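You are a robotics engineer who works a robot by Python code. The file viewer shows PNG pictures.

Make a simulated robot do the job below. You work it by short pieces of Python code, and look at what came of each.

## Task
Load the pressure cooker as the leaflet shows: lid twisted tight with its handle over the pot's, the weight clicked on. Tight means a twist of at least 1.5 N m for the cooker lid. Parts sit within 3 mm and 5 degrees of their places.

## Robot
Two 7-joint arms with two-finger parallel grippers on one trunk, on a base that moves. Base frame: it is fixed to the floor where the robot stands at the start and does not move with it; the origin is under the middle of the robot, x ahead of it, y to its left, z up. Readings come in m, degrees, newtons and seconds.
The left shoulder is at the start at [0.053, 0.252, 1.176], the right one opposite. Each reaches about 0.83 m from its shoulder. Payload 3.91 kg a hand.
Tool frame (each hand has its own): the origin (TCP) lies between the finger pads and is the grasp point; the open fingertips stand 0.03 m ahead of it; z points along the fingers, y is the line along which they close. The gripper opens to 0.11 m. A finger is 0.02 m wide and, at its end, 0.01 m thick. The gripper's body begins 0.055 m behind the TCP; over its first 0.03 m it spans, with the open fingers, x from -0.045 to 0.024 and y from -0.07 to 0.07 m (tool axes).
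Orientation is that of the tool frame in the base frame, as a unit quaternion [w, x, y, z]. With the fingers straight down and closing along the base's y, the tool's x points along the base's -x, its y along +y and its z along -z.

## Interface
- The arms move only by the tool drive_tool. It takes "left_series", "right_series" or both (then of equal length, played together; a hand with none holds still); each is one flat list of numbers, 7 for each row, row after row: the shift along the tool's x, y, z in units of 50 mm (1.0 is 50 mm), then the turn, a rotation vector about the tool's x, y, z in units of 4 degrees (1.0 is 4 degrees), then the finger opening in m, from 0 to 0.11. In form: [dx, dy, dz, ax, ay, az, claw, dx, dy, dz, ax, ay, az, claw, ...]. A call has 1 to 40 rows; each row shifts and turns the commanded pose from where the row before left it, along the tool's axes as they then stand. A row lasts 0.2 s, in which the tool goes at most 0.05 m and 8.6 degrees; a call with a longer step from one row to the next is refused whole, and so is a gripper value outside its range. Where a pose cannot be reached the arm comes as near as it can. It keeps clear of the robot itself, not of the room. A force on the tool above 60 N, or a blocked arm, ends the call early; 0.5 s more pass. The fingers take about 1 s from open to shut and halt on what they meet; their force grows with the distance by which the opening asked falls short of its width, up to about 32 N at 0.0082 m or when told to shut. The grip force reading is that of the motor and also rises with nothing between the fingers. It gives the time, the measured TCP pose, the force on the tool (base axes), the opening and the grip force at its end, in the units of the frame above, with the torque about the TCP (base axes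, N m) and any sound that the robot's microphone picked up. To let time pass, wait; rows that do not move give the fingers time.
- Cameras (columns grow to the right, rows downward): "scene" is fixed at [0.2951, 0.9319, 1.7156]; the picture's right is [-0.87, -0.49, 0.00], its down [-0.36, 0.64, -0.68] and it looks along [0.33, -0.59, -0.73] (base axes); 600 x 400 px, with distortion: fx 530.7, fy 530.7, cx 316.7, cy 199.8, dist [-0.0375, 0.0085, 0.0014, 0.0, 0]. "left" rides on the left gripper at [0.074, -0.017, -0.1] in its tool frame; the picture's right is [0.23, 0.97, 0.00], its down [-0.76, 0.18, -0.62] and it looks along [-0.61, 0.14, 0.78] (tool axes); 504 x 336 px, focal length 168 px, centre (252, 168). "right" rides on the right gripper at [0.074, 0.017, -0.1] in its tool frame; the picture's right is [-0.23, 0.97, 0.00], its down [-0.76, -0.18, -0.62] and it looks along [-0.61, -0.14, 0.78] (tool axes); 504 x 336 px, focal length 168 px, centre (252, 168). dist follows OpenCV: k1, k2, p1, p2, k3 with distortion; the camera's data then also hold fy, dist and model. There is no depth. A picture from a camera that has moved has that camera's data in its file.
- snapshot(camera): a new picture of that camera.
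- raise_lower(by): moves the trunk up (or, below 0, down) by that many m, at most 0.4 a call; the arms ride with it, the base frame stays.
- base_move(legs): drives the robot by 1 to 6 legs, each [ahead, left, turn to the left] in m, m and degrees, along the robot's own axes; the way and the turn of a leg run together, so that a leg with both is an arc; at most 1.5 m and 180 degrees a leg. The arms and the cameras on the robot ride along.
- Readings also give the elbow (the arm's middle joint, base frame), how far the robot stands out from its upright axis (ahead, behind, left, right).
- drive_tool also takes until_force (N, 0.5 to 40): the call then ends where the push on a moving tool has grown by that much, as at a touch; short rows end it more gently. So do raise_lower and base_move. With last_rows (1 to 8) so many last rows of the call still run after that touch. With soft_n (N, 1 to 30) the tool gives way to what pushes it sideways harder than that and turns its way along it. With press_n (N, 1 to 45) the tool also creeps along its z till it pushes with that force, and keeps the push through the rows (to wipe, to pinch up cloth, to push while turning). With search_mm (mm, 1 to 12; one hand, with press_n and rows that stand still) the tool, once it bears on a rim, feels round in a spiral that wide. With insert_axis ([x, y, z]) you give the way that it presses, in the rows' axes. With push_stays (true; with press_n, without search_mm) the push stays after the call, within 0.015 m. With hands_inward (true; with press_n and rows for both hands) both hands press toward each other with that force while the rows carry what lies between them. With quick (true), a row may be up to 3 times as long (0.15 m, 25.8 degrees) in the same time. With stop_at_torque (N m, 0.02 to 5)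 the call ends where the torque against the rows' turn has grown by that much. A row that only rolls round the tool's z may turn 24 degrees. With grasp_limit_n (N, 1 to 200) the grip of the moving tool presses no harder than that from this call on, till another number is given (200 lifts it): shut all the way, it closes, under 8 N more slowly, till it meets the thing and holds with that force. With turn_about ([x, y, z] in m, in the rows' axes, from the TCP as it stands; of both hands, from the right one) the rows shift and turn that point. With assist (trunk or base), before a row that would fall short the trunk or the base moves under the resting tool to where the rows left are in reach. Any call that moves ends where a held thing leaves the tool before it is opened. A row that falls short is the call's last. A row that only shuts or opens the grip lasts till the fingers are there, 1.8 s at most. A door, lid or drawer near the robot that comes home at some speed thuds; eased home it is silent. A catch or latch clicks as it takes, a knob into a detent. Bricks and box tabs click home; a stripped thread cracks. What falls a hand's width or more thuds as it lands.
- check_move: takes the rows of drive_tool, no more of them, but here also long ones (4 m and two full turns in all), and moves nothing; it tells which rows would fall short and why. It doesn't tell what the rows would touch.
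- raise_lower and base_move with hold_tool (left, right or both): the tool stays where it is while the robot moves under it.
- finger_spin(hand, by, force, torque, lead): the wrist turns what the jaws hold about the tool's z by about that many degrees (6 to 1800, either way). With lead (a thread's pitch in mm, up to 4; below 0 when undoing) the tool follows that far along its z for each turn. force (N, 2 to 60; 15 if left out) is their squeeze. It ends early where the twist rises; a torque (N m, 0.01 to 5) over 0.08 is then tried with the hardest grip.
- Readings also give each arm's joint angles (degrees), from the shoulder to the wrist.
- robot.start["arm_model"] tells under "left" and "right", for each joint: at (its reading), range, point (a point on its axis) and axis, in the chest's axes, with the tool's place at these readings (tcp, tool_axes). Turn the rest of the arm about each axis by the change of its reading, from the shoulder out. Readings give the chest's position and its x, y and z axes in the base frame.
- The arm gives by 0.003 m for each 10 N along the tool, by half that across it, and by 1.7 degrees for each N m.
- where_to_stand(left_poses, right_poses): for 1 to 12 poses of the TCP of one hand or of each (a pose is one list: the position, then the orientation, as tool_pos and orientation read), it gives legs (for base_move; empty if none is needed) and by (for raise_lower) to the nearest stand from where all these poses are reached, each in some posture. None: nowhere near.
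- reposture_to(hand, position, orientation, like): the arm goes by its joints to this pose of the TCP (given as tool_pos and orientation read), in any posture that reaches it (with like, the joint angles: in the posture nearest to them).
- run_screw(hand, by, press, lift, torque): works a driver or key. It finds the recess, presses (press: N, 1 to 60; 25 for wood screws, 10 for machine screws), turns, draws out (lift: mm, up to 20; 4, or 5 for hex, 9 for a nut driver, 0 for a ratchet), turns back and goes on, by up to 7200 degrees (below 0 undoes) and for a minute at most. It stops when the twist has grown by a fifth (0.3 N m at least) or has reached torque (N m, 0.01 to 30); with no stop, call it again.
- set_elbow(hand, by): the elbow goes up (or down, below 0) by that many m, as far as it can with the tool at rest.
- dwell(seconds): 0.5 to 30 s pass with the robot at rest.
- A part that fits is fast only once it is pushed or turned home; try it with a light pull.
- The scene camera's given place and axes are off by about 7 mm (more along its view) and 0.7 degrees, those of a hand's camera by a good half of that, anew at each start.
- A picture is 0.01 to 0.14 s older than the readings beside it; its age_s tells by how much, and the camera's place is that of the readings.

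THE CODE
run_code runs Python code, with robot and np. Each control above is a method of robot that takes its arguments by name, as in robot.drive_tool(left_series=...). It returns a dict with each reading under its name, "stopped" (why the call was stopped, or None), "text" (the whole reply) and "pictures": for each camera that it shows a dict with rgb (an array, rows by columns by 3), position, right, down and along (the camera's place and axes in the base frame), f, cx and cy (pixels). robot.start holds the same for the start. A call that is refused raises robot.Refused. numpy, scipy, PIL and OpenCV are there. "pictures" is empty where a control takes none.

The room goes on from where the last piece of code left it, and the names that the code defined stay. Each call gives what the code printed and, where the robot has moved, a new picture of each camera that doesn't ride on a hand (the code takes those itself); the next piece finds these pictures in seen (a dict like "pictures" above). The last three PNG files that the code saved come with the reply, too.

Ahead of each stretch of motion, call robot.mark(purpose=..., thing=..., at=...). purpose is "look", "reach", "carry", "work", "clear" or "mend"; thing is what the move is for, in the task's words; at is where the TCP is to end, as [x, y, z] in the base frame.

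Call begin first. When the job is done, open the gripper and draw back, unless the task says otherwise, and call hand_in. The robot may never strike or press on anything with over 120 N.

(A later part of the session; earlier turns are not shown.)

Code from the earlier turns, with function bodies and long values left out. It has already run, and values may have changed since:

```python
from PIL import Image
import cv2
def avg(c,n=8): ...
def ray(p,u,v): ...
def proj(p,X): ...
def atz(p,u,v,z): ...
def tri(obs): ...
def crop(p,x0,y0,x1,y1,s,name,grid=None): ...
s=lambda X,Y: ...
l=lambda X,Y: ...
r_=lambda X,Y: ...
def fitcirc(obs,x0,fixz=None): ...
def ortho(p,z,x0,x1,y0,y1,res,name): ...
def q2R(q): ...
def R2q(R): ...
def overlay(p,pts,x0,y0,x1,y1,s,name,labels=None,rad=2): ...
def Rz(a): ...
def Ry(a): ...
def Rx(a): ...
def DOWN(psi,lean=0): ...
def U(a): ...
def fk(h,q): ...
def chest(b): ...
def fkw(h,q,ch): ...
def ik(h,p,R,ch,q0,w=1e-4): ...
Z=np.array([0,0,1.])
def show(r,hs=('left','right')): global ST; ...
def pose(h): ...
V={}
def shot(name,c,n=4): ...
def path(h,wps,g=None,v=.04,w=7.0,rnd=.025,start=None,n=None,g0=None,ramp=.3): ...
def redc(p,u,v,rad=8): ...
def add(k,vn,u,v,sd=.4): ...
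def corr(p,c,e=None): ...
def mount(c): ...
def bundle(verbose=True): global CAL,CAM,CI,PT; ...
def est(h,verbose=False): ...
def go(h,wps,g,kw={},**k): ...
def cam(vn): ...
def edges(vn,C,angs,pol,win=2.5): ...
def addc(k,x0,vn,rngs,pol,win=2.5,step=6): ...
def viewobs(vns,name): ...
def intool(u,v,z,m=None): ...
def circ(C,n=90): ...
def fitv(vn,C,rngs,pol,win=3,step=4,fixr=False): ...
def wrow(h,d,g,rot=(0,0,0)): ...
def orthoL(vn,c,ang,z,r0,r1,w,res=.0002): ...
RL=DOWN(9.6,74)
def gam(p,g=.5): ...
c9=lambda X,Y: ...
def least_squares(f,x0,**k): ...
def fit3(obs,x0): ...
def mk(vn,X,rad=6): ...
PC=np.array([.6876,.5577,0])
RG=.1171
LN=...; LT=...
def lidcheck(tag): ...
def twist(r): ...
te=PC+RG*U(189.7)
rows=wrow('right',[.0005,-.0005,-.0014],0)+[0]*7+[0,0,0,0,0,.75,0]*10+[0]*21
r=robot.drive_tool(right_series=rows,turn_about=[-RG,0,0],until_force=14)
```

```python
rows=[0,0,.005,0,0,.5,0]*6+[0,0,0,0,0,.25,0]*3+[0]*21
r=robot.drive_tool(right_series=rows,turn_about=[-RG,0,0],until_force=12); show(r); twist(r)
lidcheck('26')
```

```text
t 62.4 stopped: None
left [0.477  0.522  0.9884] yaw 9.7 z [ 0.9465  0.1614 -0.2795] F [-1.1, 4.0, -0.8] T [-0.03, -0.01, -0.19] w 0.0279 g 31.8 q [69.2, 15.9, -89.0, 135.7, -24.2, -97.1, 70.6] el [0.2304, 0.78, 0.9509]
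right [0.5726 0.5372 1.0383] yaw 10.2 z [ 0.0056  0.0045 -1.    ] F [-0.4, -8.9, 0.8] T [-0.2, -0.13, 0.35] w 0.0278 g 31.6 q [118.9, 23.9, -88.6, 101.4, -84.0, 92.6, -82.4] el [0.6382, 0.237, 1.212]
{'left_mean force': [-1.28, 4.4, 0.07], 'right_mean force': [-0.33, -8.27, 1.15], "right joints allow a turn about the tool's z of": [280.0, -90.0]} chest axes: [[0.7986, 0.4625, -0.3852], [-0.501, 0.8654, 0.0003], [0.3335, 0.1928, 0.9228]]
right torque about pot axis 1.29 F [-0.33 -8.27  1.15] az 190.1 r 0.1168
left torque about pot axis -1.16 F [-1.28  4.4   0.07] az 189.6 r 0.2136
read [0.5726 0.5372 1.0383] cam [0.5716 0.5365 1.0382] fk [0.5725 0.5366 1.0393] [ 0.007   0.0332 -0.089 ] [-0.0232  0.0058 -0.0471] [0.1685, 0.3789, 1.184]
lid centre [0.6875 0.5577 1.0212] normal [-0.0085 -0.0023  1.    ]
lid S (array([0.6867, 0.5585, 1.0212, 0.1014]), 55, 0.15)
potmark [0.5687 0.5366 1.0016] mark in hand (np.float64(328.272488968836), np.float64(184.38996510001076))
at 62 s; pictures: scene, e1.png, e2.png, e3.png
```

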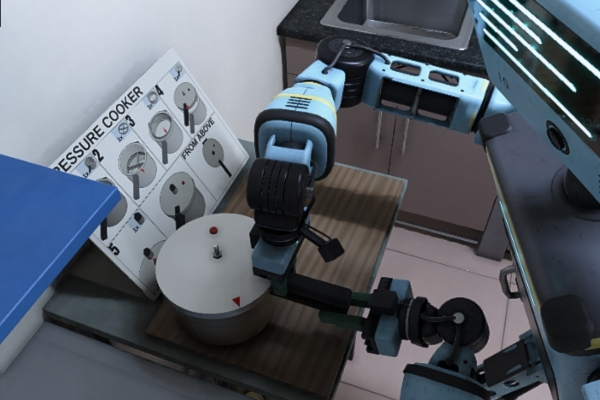

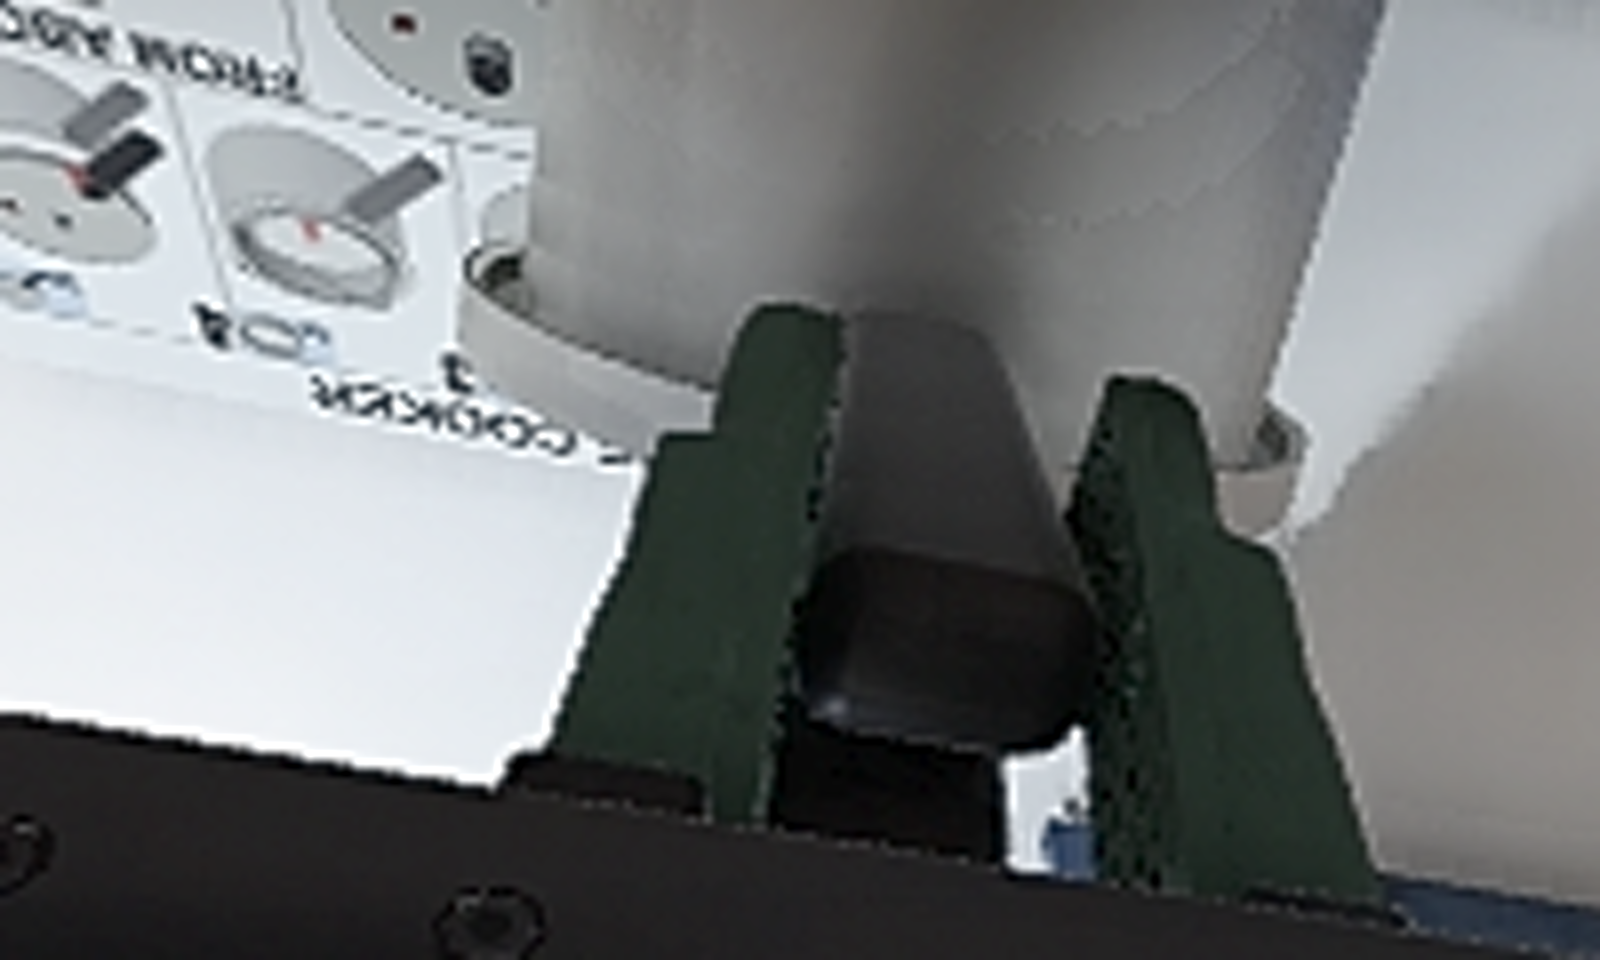

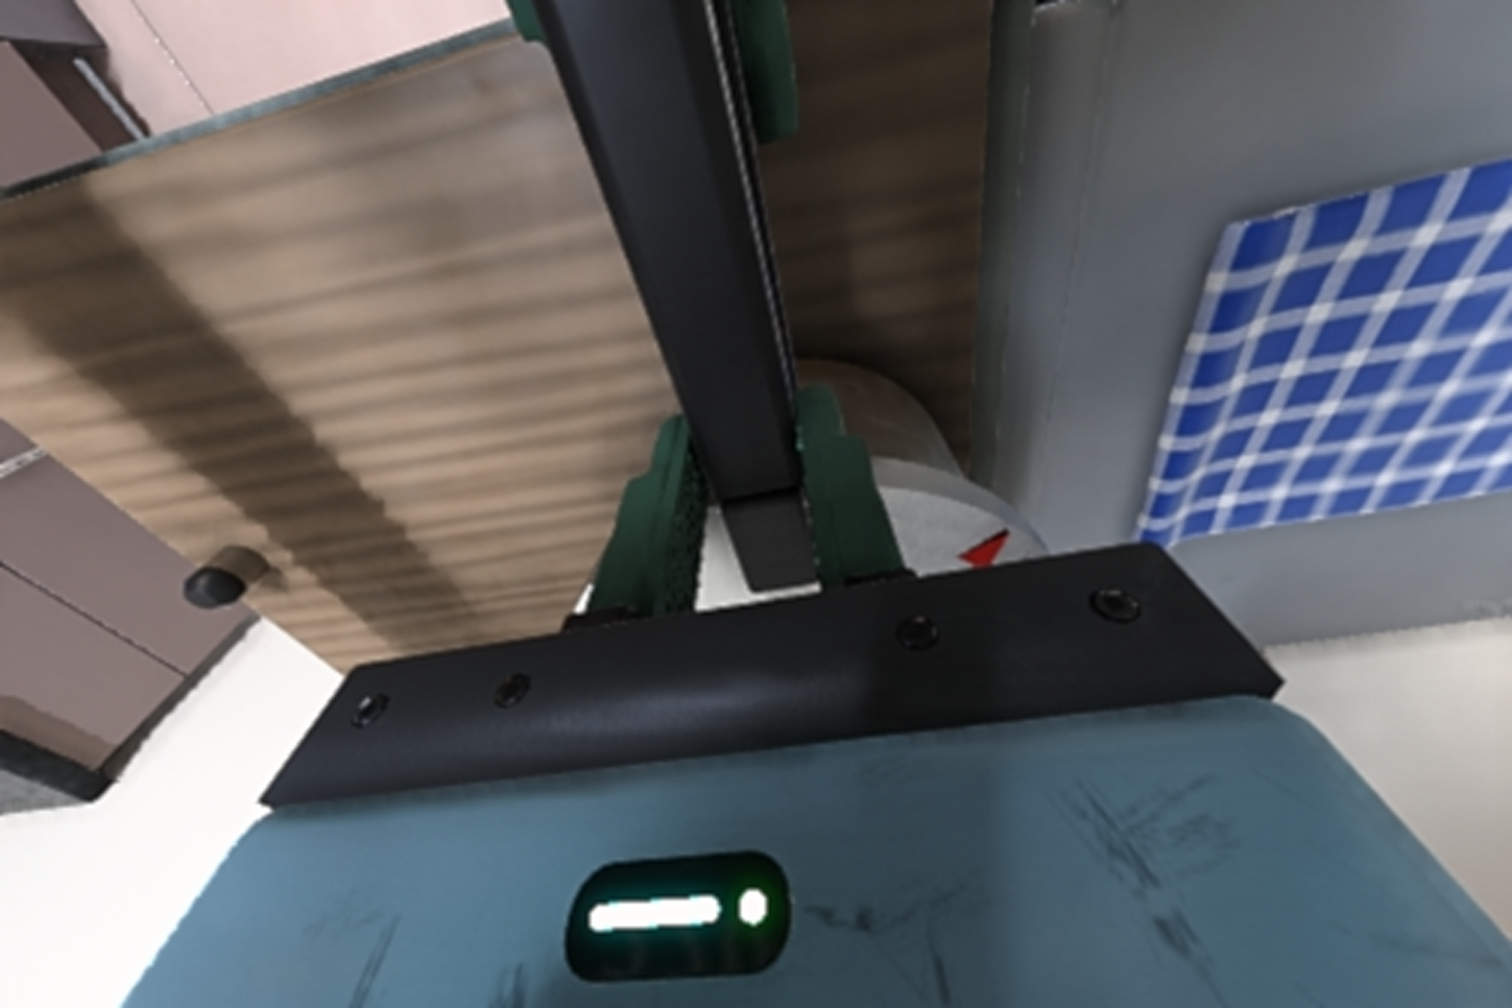

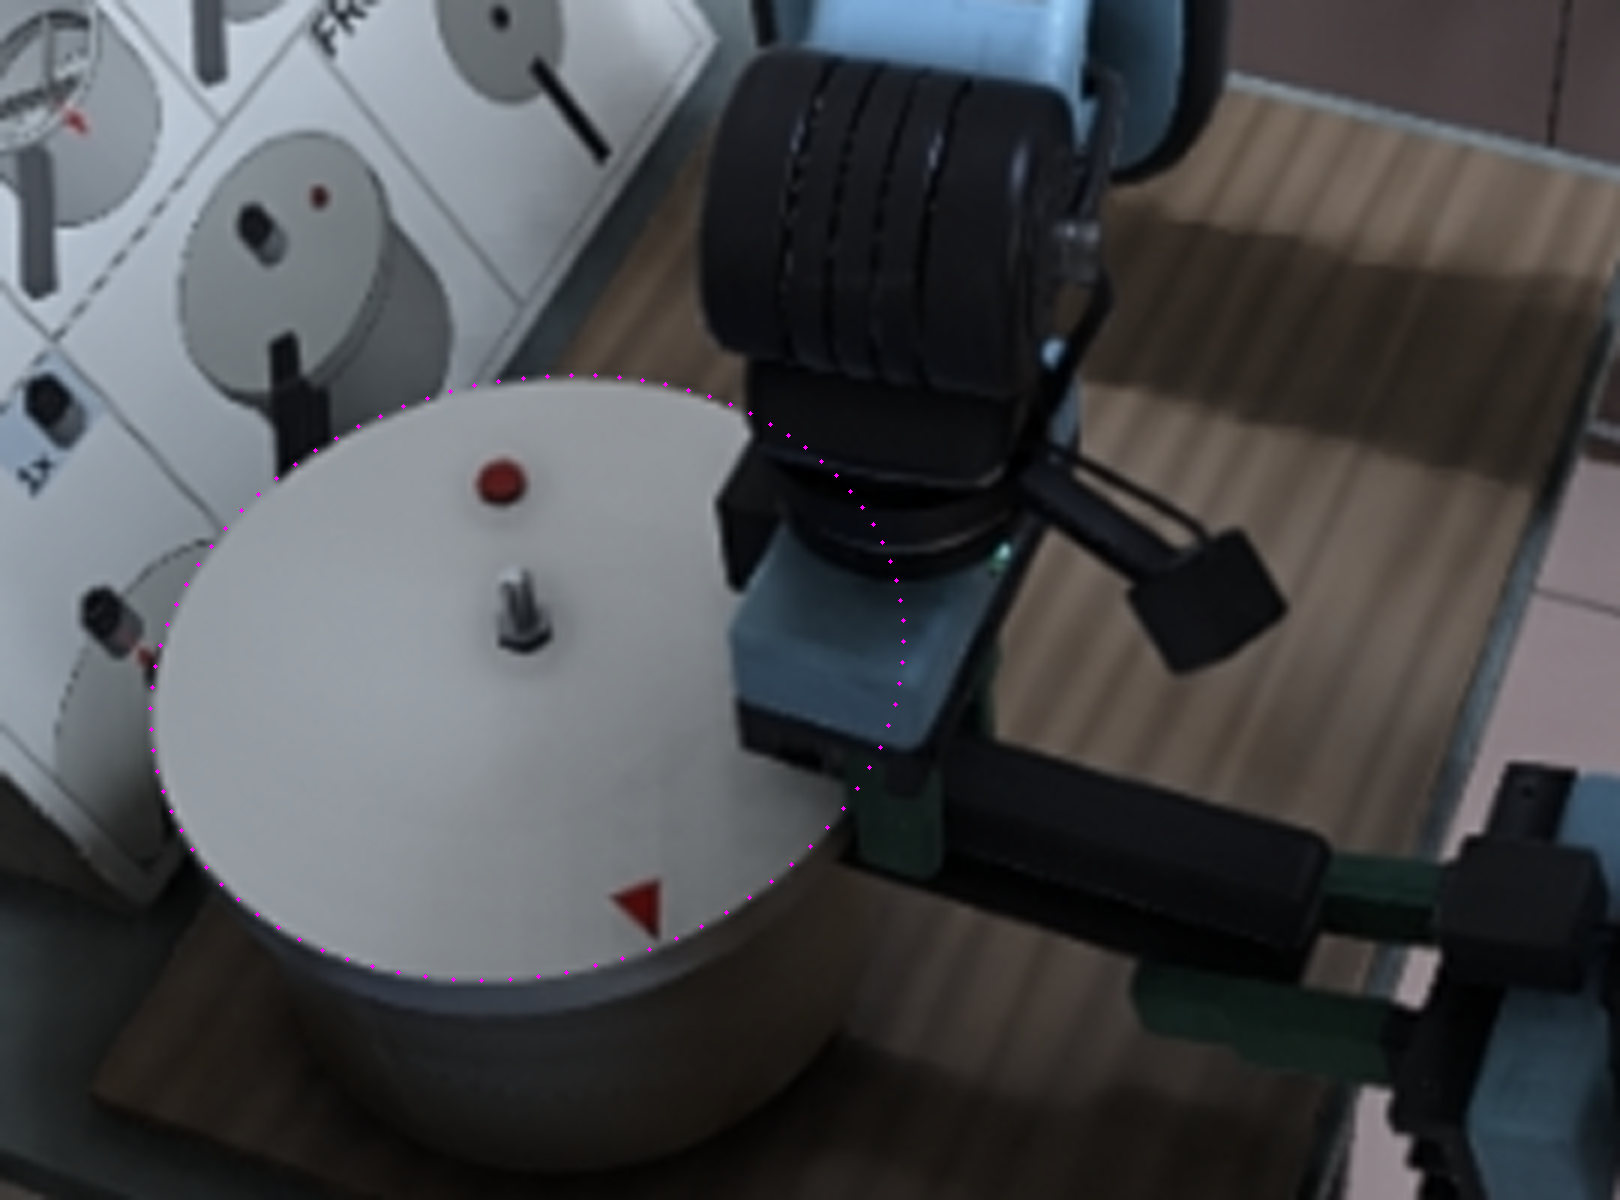

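```python
rows=[0,0,0,0,0,.125,0]*4+[0]*21
r=robot.drive_tool(right_series=rows,turn_about=[-RG,0,0],until_force=10); show(r); twist(r)
lidcheck('27')
```

```text
t 64.0 stopped: None
left [0.4774 0.5237 0.9884] yaw 9.6 z [ 0.9467  0.1599 -0.2796] F [-1.6, 7.3, -0.4] T [-0.03, 0.03, -0.31] w 0.0279 g 31.8 q [69.3, 16.2, -88.9, 135.9, -24.0, -96.8, 70.6] el [0.2324, 0.7855, 0.949]
right [0.5722 0.5387 1.0378] yaw 8.7 z [ 0.006   0.0005 -1.    ] F [-1.2, -13.1, -0.6] T [-0.06, -0.15, 0.57] w 0.0278 g 32.0 q [118.9, 23.3, -88.7, 100.8, -84.0, 92.7, -81.0] el [0.6372, 0.2376, 1.2118]
{'left_mean force': [-1.92, 8.17, 0.37], 'right_mean force': [1.04, -12.84, -0.48], "right joints allow a turn about the tool's z of": [280.0, -90.0]} chest axes: [[0.7986, 0.4625, -0.3852], [-0.501, 0.8654, 0.0004], [0.3336, 0.1927, 0.9228]]
right torque about pot axis 2.07 F [  1.04 -12.84  -0.48] az 189.3 r 0.1170
left torque about pot axis -2.09 F [-1.92  8.17  0.37] az 189.2 r 0.2129
read [0.5722 0.5387 1.0378] cam [0.5717 0.5387 1.0387] fk [0.5719 0.5394 1.0388] [ 0.0097 -0.001  -0.0576] [0.0184 0.0029 0.0365] [0.1685, 0.3788, 1.184]
lid centre [0.6877 0.5568 1.0211] normal [-0.009   0.0016  1.    ]
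lid S (array([0.6867, 0.5588, 1.0211, 0.1014]), 52, 0.03)
potmark [0.5687 0.5366 1.0016] mark in hand (np.float64(328.64602609727166), np.float64(184.1429418742586))
at 64 s; pictures: scene, e1.png, e2.png, e3.png
```

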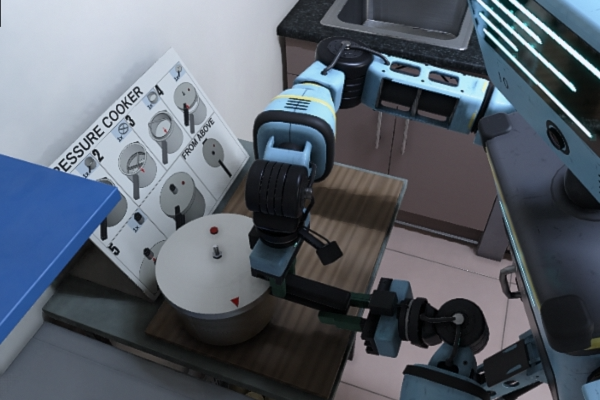

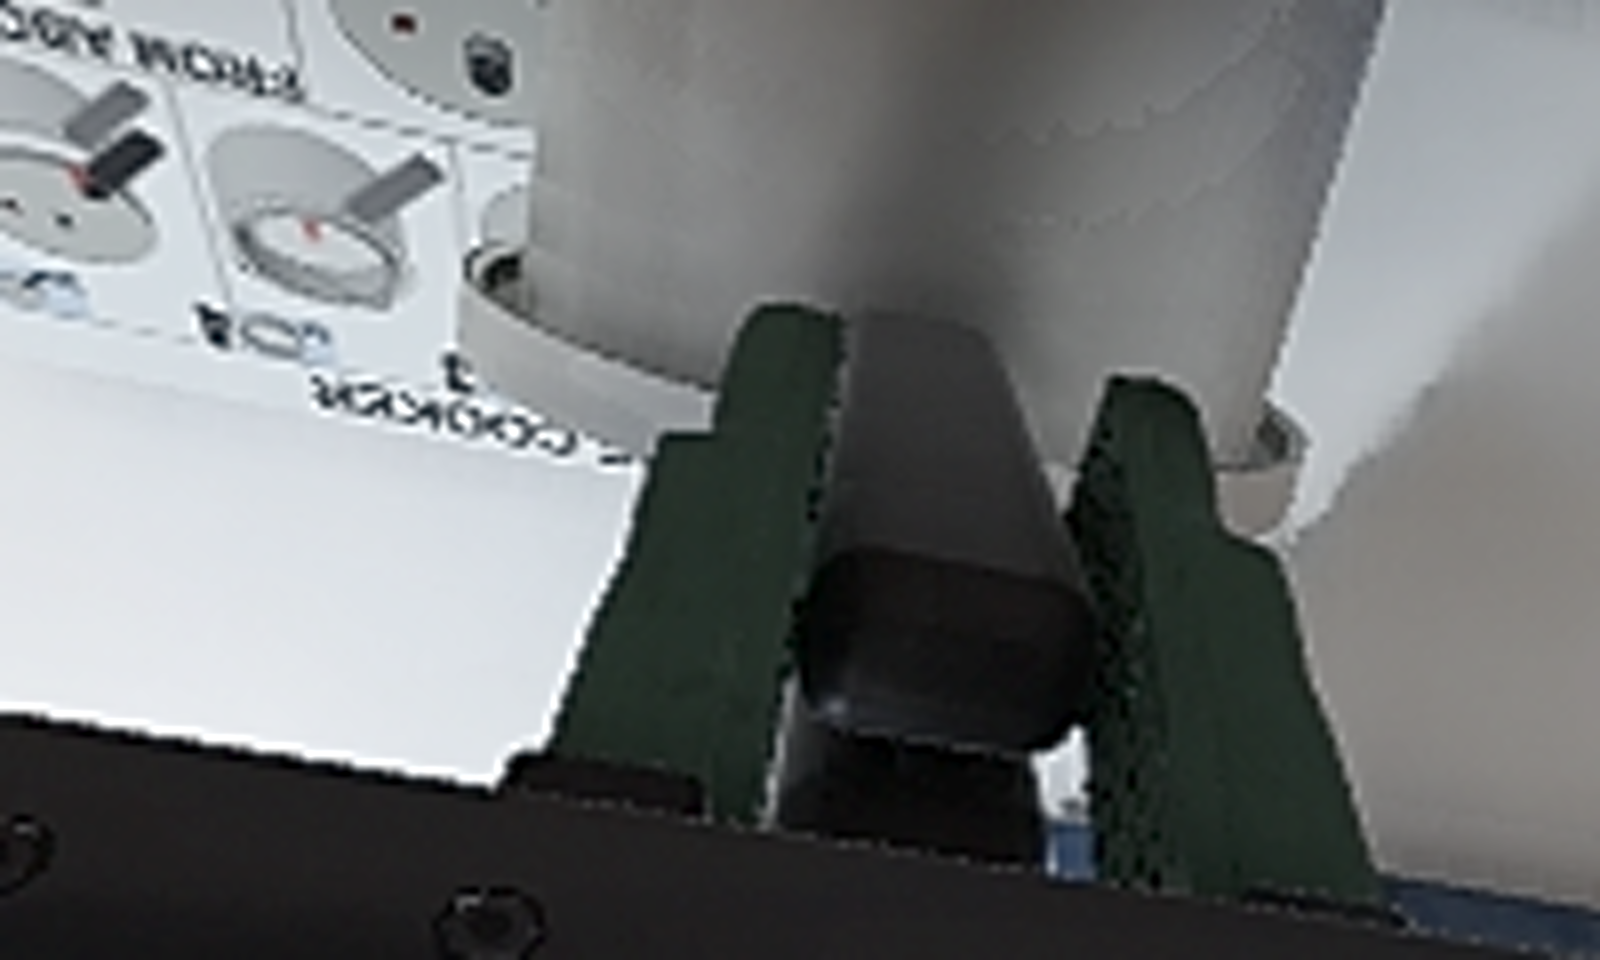

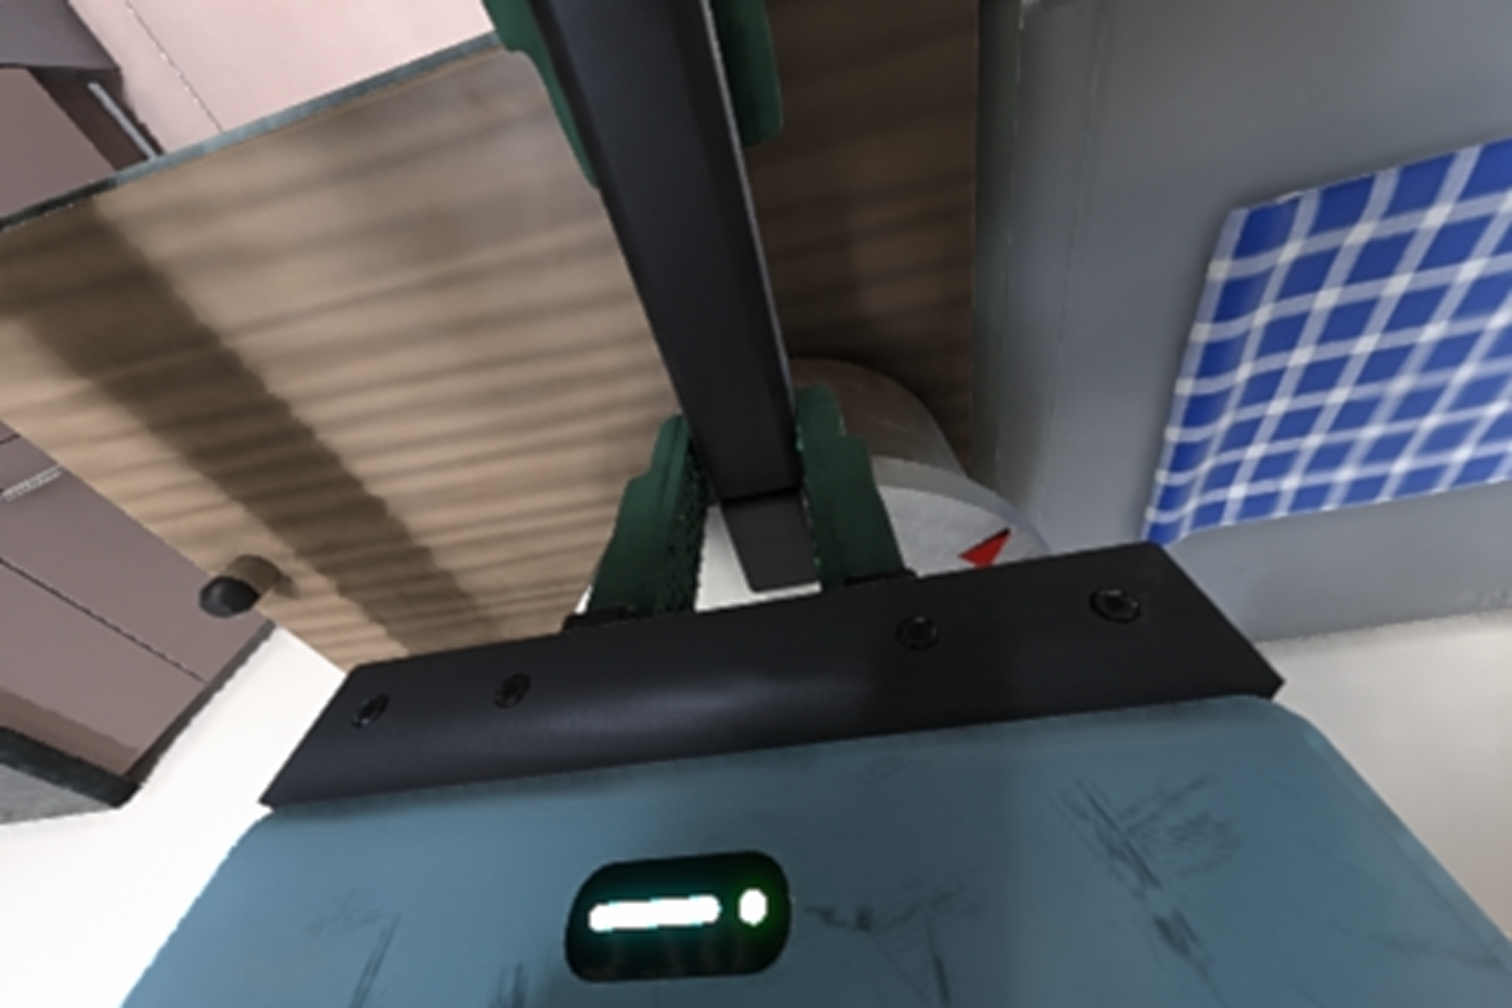

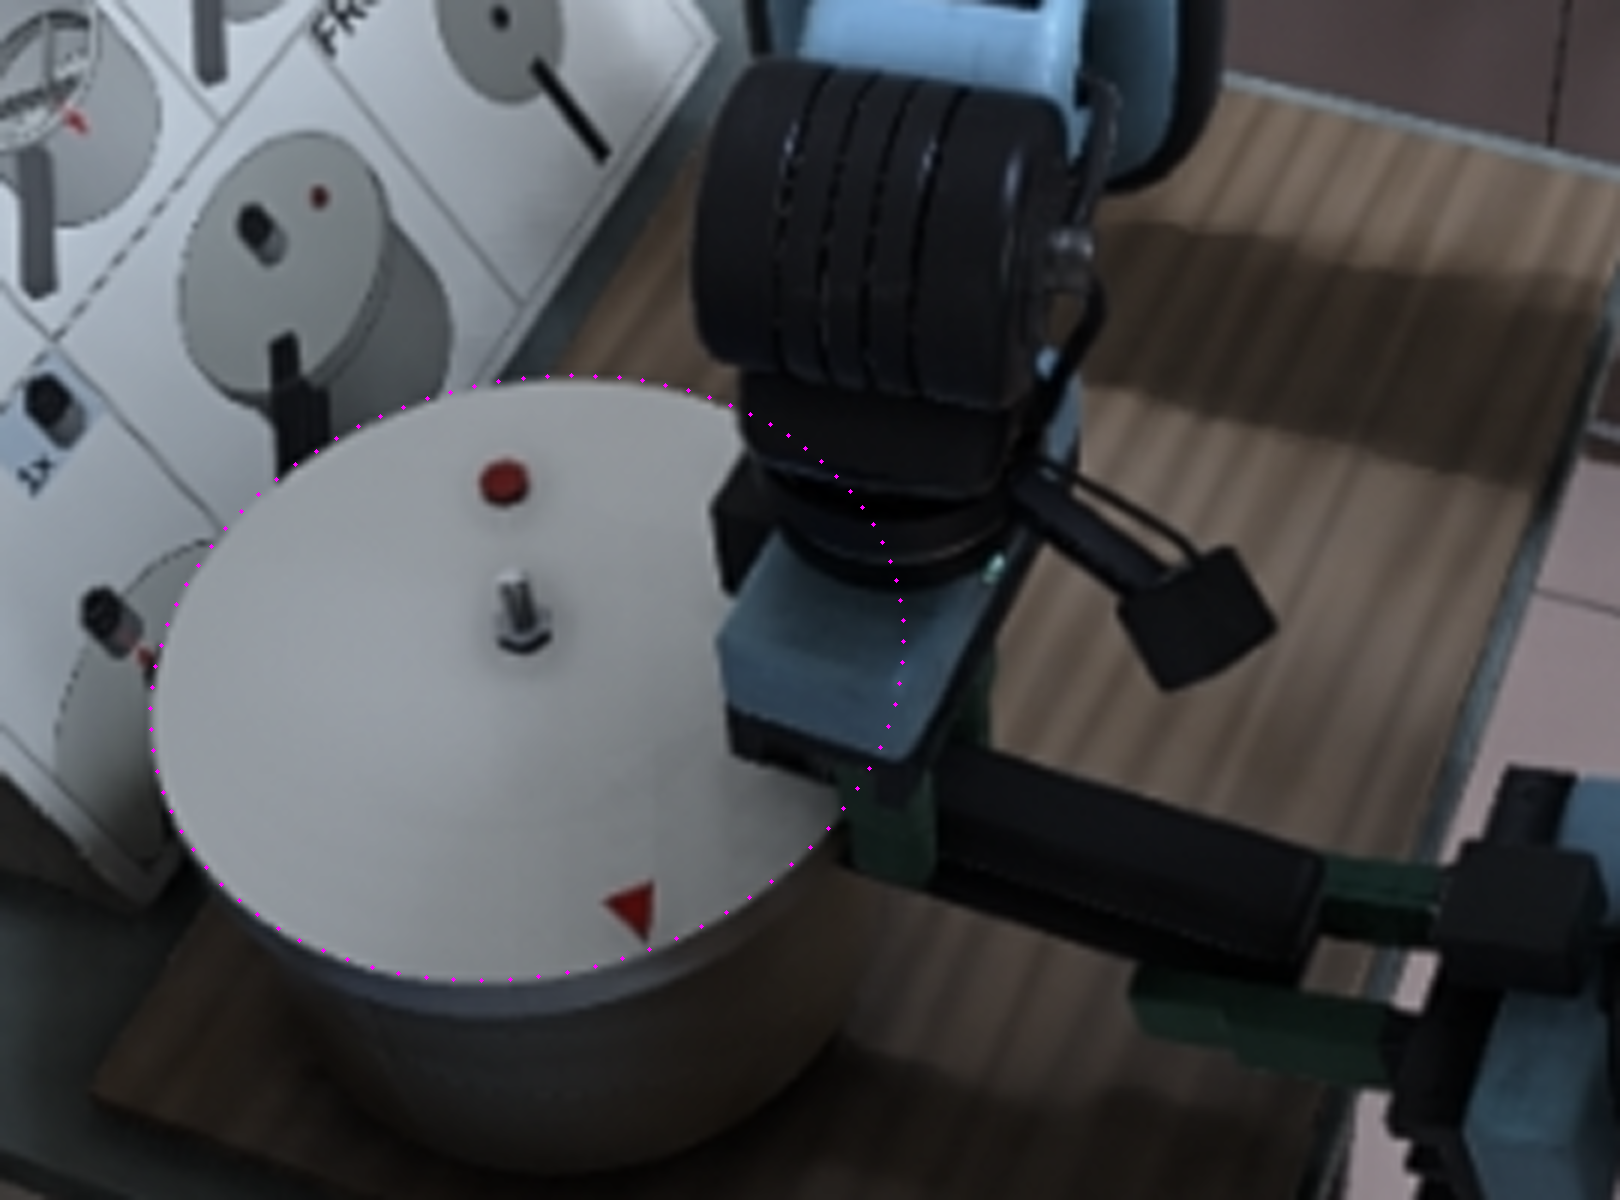

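```python
print(tri([(cam('R21'),536/3,531/3),(cam('R27'),228/3,597/3),(cam('R25'),88/3,462/3),(cam('R6'),55/3,377/3),(cam('S13'),120+967/5,100+314/5),(cam('R17'),494/3,607/3)]))
W=tri([(cam('R21'),536/3,531/3),(cam('R27'),228/3,597/3),(cam('R25'),88/3,462/3),(cam('R6'),55/3,377/3),(cam('S13'),120+967/5,100+314/5),(cam('R17'),494/3,607/3)])[0]*[1,1,0]
def multi(vns,c,pts,name,h=22,s=9):
    ims=[]
    for vn in vns:
        p=gam(cam(vn),.6); p['rgb']=np.pad(p['rgb'],((50,50),(50,50),(0,0))); p['cx']+=50; p['cy']+=50
        u,v=proj(p,c)[0].astype(int); im=cv2.resize(p['rgb'][v-h:v+h,u-h:u+h],None,fx=s,fy=s,interpolation=cv2.INTER_CUBIC)
        for a,b in proj(p,pts): cv2.circle(im,(int((a-u+h)*s),int((b-v+h)*s)),1,(255,0,255),-1)
        cv2.putText(im,vn,(5,20),0,.6,(255,0,0),2); ims.append(im)
    k=4 if len(ims)>4 else len(ims)
    while len(ims)%k: ims.append(ims[0]*0)
    Image.fromarray(np.vstack([np.hstack(ims[i:i+k]) for i in range(0,len(ims),k)])).save(name)
multi(['S13','R3','R6','R17','R21','R25','R27','R1'],W+.91*Z,np.r_[circ([*W[:2],.891,.0135],20),circ([*W[:2],.912,.0135],20),circ([*W[:2],.934,.008],12)],'e1.png')
```

```text
(array([0.7227, 0.1838, 0.9168]), [0.0013, 0.0013, 0.0004, 0.0001, 0.0013, 0.0013])
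at 64 s; pictures: e1.png
```

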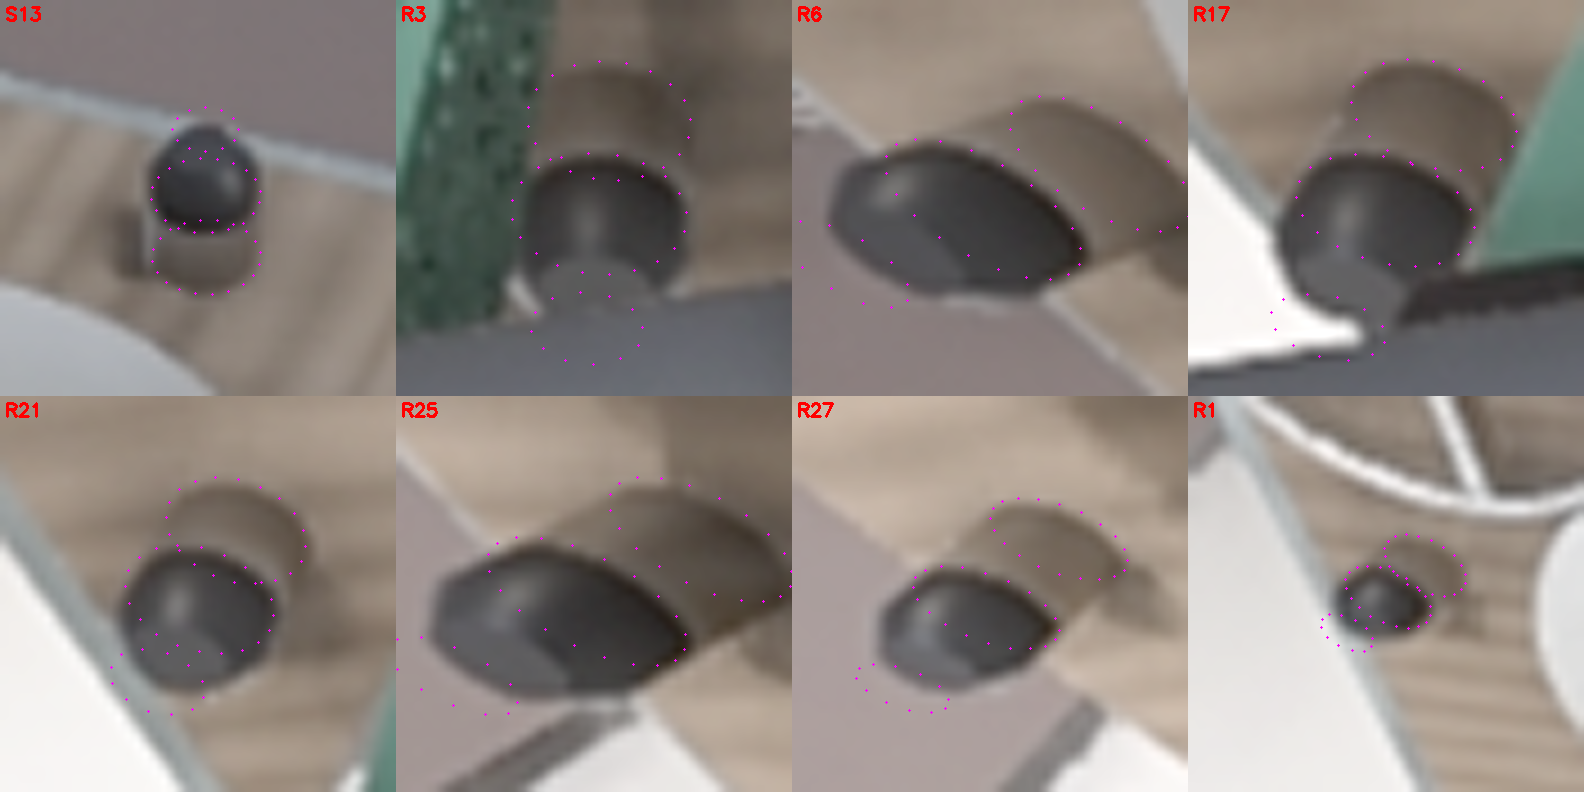

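```python
W=np.array([.7232,.1836,0])
pr,_=est('right'); pl_,_=est('left')
rw=[(np.array([pr[0],pr[1],1.09]),DOWN(9)),(np.array([.65,.34,1.075]),DOWN(9)),(W+1.02*Z,DOWN(9)),(W+.985*Z,DOWN(9))]
lw=[(pl_-.018*U(9.6)-.04*Z,RL),(np.array([.455,.63,.955]),DOWN(0,74)),(np.array([.48,.75,1.09]),DOWN(-15,74))]
rr=path('right',rw,g=.05,g0=.05); n=len(rr)//7; lr=path('left',lw,g=.06,g0=.06,n=n,rnd=.015)
t=robot.check_move(left_series=lr,right_series=rr)['text']; print(n,t)
if 'every row' in t:
    robot.mark(purpose='clear',thing='cooker lid',at=[float(pr[0]),float(pr[1]),1.09])
    o=lambda gs:sum([[0,0,0,0,0,0,g] for g in gs],[])
    r=robot.drive_tool(right_series=o([.02,.024,.028,.032,.04,.05,.05]),left_series=o([.016,.02,.024,.028,.036,.05,.06])); show(r)
    robot.mark(purpose='reach',thing='weight',at=[.723,.184,.929])
    rr=path('right',rw,g=.05,g0=.05,start=est('right')); n=len(rr)//7; lr=path('left',lw,g=.06,g0=.06,n=n,rnd=.015,start=est('left'))
    r=robot.drive_tool(left_series=lr,right_series=rr); show(r); print(est('right',True)[0])
    L28=shot('L28','left'); S28=shot('S28','scene',8); R28=shot('R28','right')
    print('lid S',fitv('S28',[*PC[:2],1.0205,.1018],[(-160,175)],-1))
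    crop(gam(L28,.8),0,0,504,336,3,'e1.png'); overlay(cam('R28'),np.r_[circ([*W[:2],.891,.0135],20),circ([*W[:2],.911,.0135],20),circ([*W[:2],.927,.009],12)],170,90,330,210,8,'e2.png'); crop(gam(S28,.7),130,150,400,350,6,'e3.png')
```

```text
15 every row is in reach
t 67.0 stopped: None
left [0.4773 0.5239 0.9883] yaw 9.6 z [ 0.9467  0.1599 -0.2796] F [0.5, -0.2, -0.2] T [0.02, -0.01, 0.01] w 0.0593 g 0.1 q [69.2, 16.2, -88.9, 135.9, -24.1, -96.8, 70.5] el [0.2324, 0.7855, 0.949]
right [0.5721 0.5389 1.0379] yaw 8.9 z [ 0.01    0.0008 -1.    ] F [-0.7, -0.5, 0.6] T [0.02, 0.01, -0.01] w 0.0505 g 0.1 q [118.9, 23.4, -88.7, 101.0, -84.2, 92.7, -81.0] el [0.6372, 0.2376, 1.2118]
{'left_mean force': [-0.15, 0.04, -0.02], 'right_mean force': [-0.09, -0.18, -0.67], "left joints allow a turn about the tool's z of": [200.0, -150.0], "right joints allow a turn about the tool's z of": [280.0, -90.0]} chest axes: [[0.7985, 0.4623, -0.3856], [-0.501, 0.8654, 0.0], [0.3337, 0.1932, 0.9227]]
t 70.5 stopped: None
left [0.4792 0.7466 1.0903] yaw -14.8 z [ 0.9288 -0.2452 -0.2778] F [-0.7, 0.1, -0.7] T [-0.02, -0.01, 0.01] w 0.0593 g 0.0 q [110.0, 69.4, -93.9, 133.2, 28.6, -22.4, 59.8] el [0.0305, 0.9392, 1.1711]
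right [0.7155 0.1837 0.9812] yaw 7.9 z [-0.01   -0.0007 -1.    ] F [-0.2, -0.3, 0.2] T [-0.01, 0.03, -0.04] w 0.0505 g 0.0 q [108.6, 81.4, -86.2, 112.1, -90.2, 90.2, -127.1] el [0.5412, -0.0691, 1.1759]
{"left joints allow a turn about the tool's z of": [300.0, -200.0], "right joints allow a turn about the tool's z of": [290.0, -40.0]} chest axes: [[0.7984, 0.4622, -0.3858], [-0.501, 0.8654, 0.0], [0.3339, 0.1933, 0.9226]]
read [0.7155 0.1837 0.9812] cam [0.7166 0.1829 0.982 ] fk [0.7168 0.1829 0.982 ] [ 0.0805 -0.0083 -0.1157] [ 0.0833 -0.0691 -0.0699] [0.1687, 0.3794, 1.1838]
[0.7163 0.1832 0.9817]
lid S (array([0.6871, 0.5585, 1.0205, 0.1015]), 79, 0.16)
at 70 s; pictures: scene, e1.png, e2.png, e3.png
```

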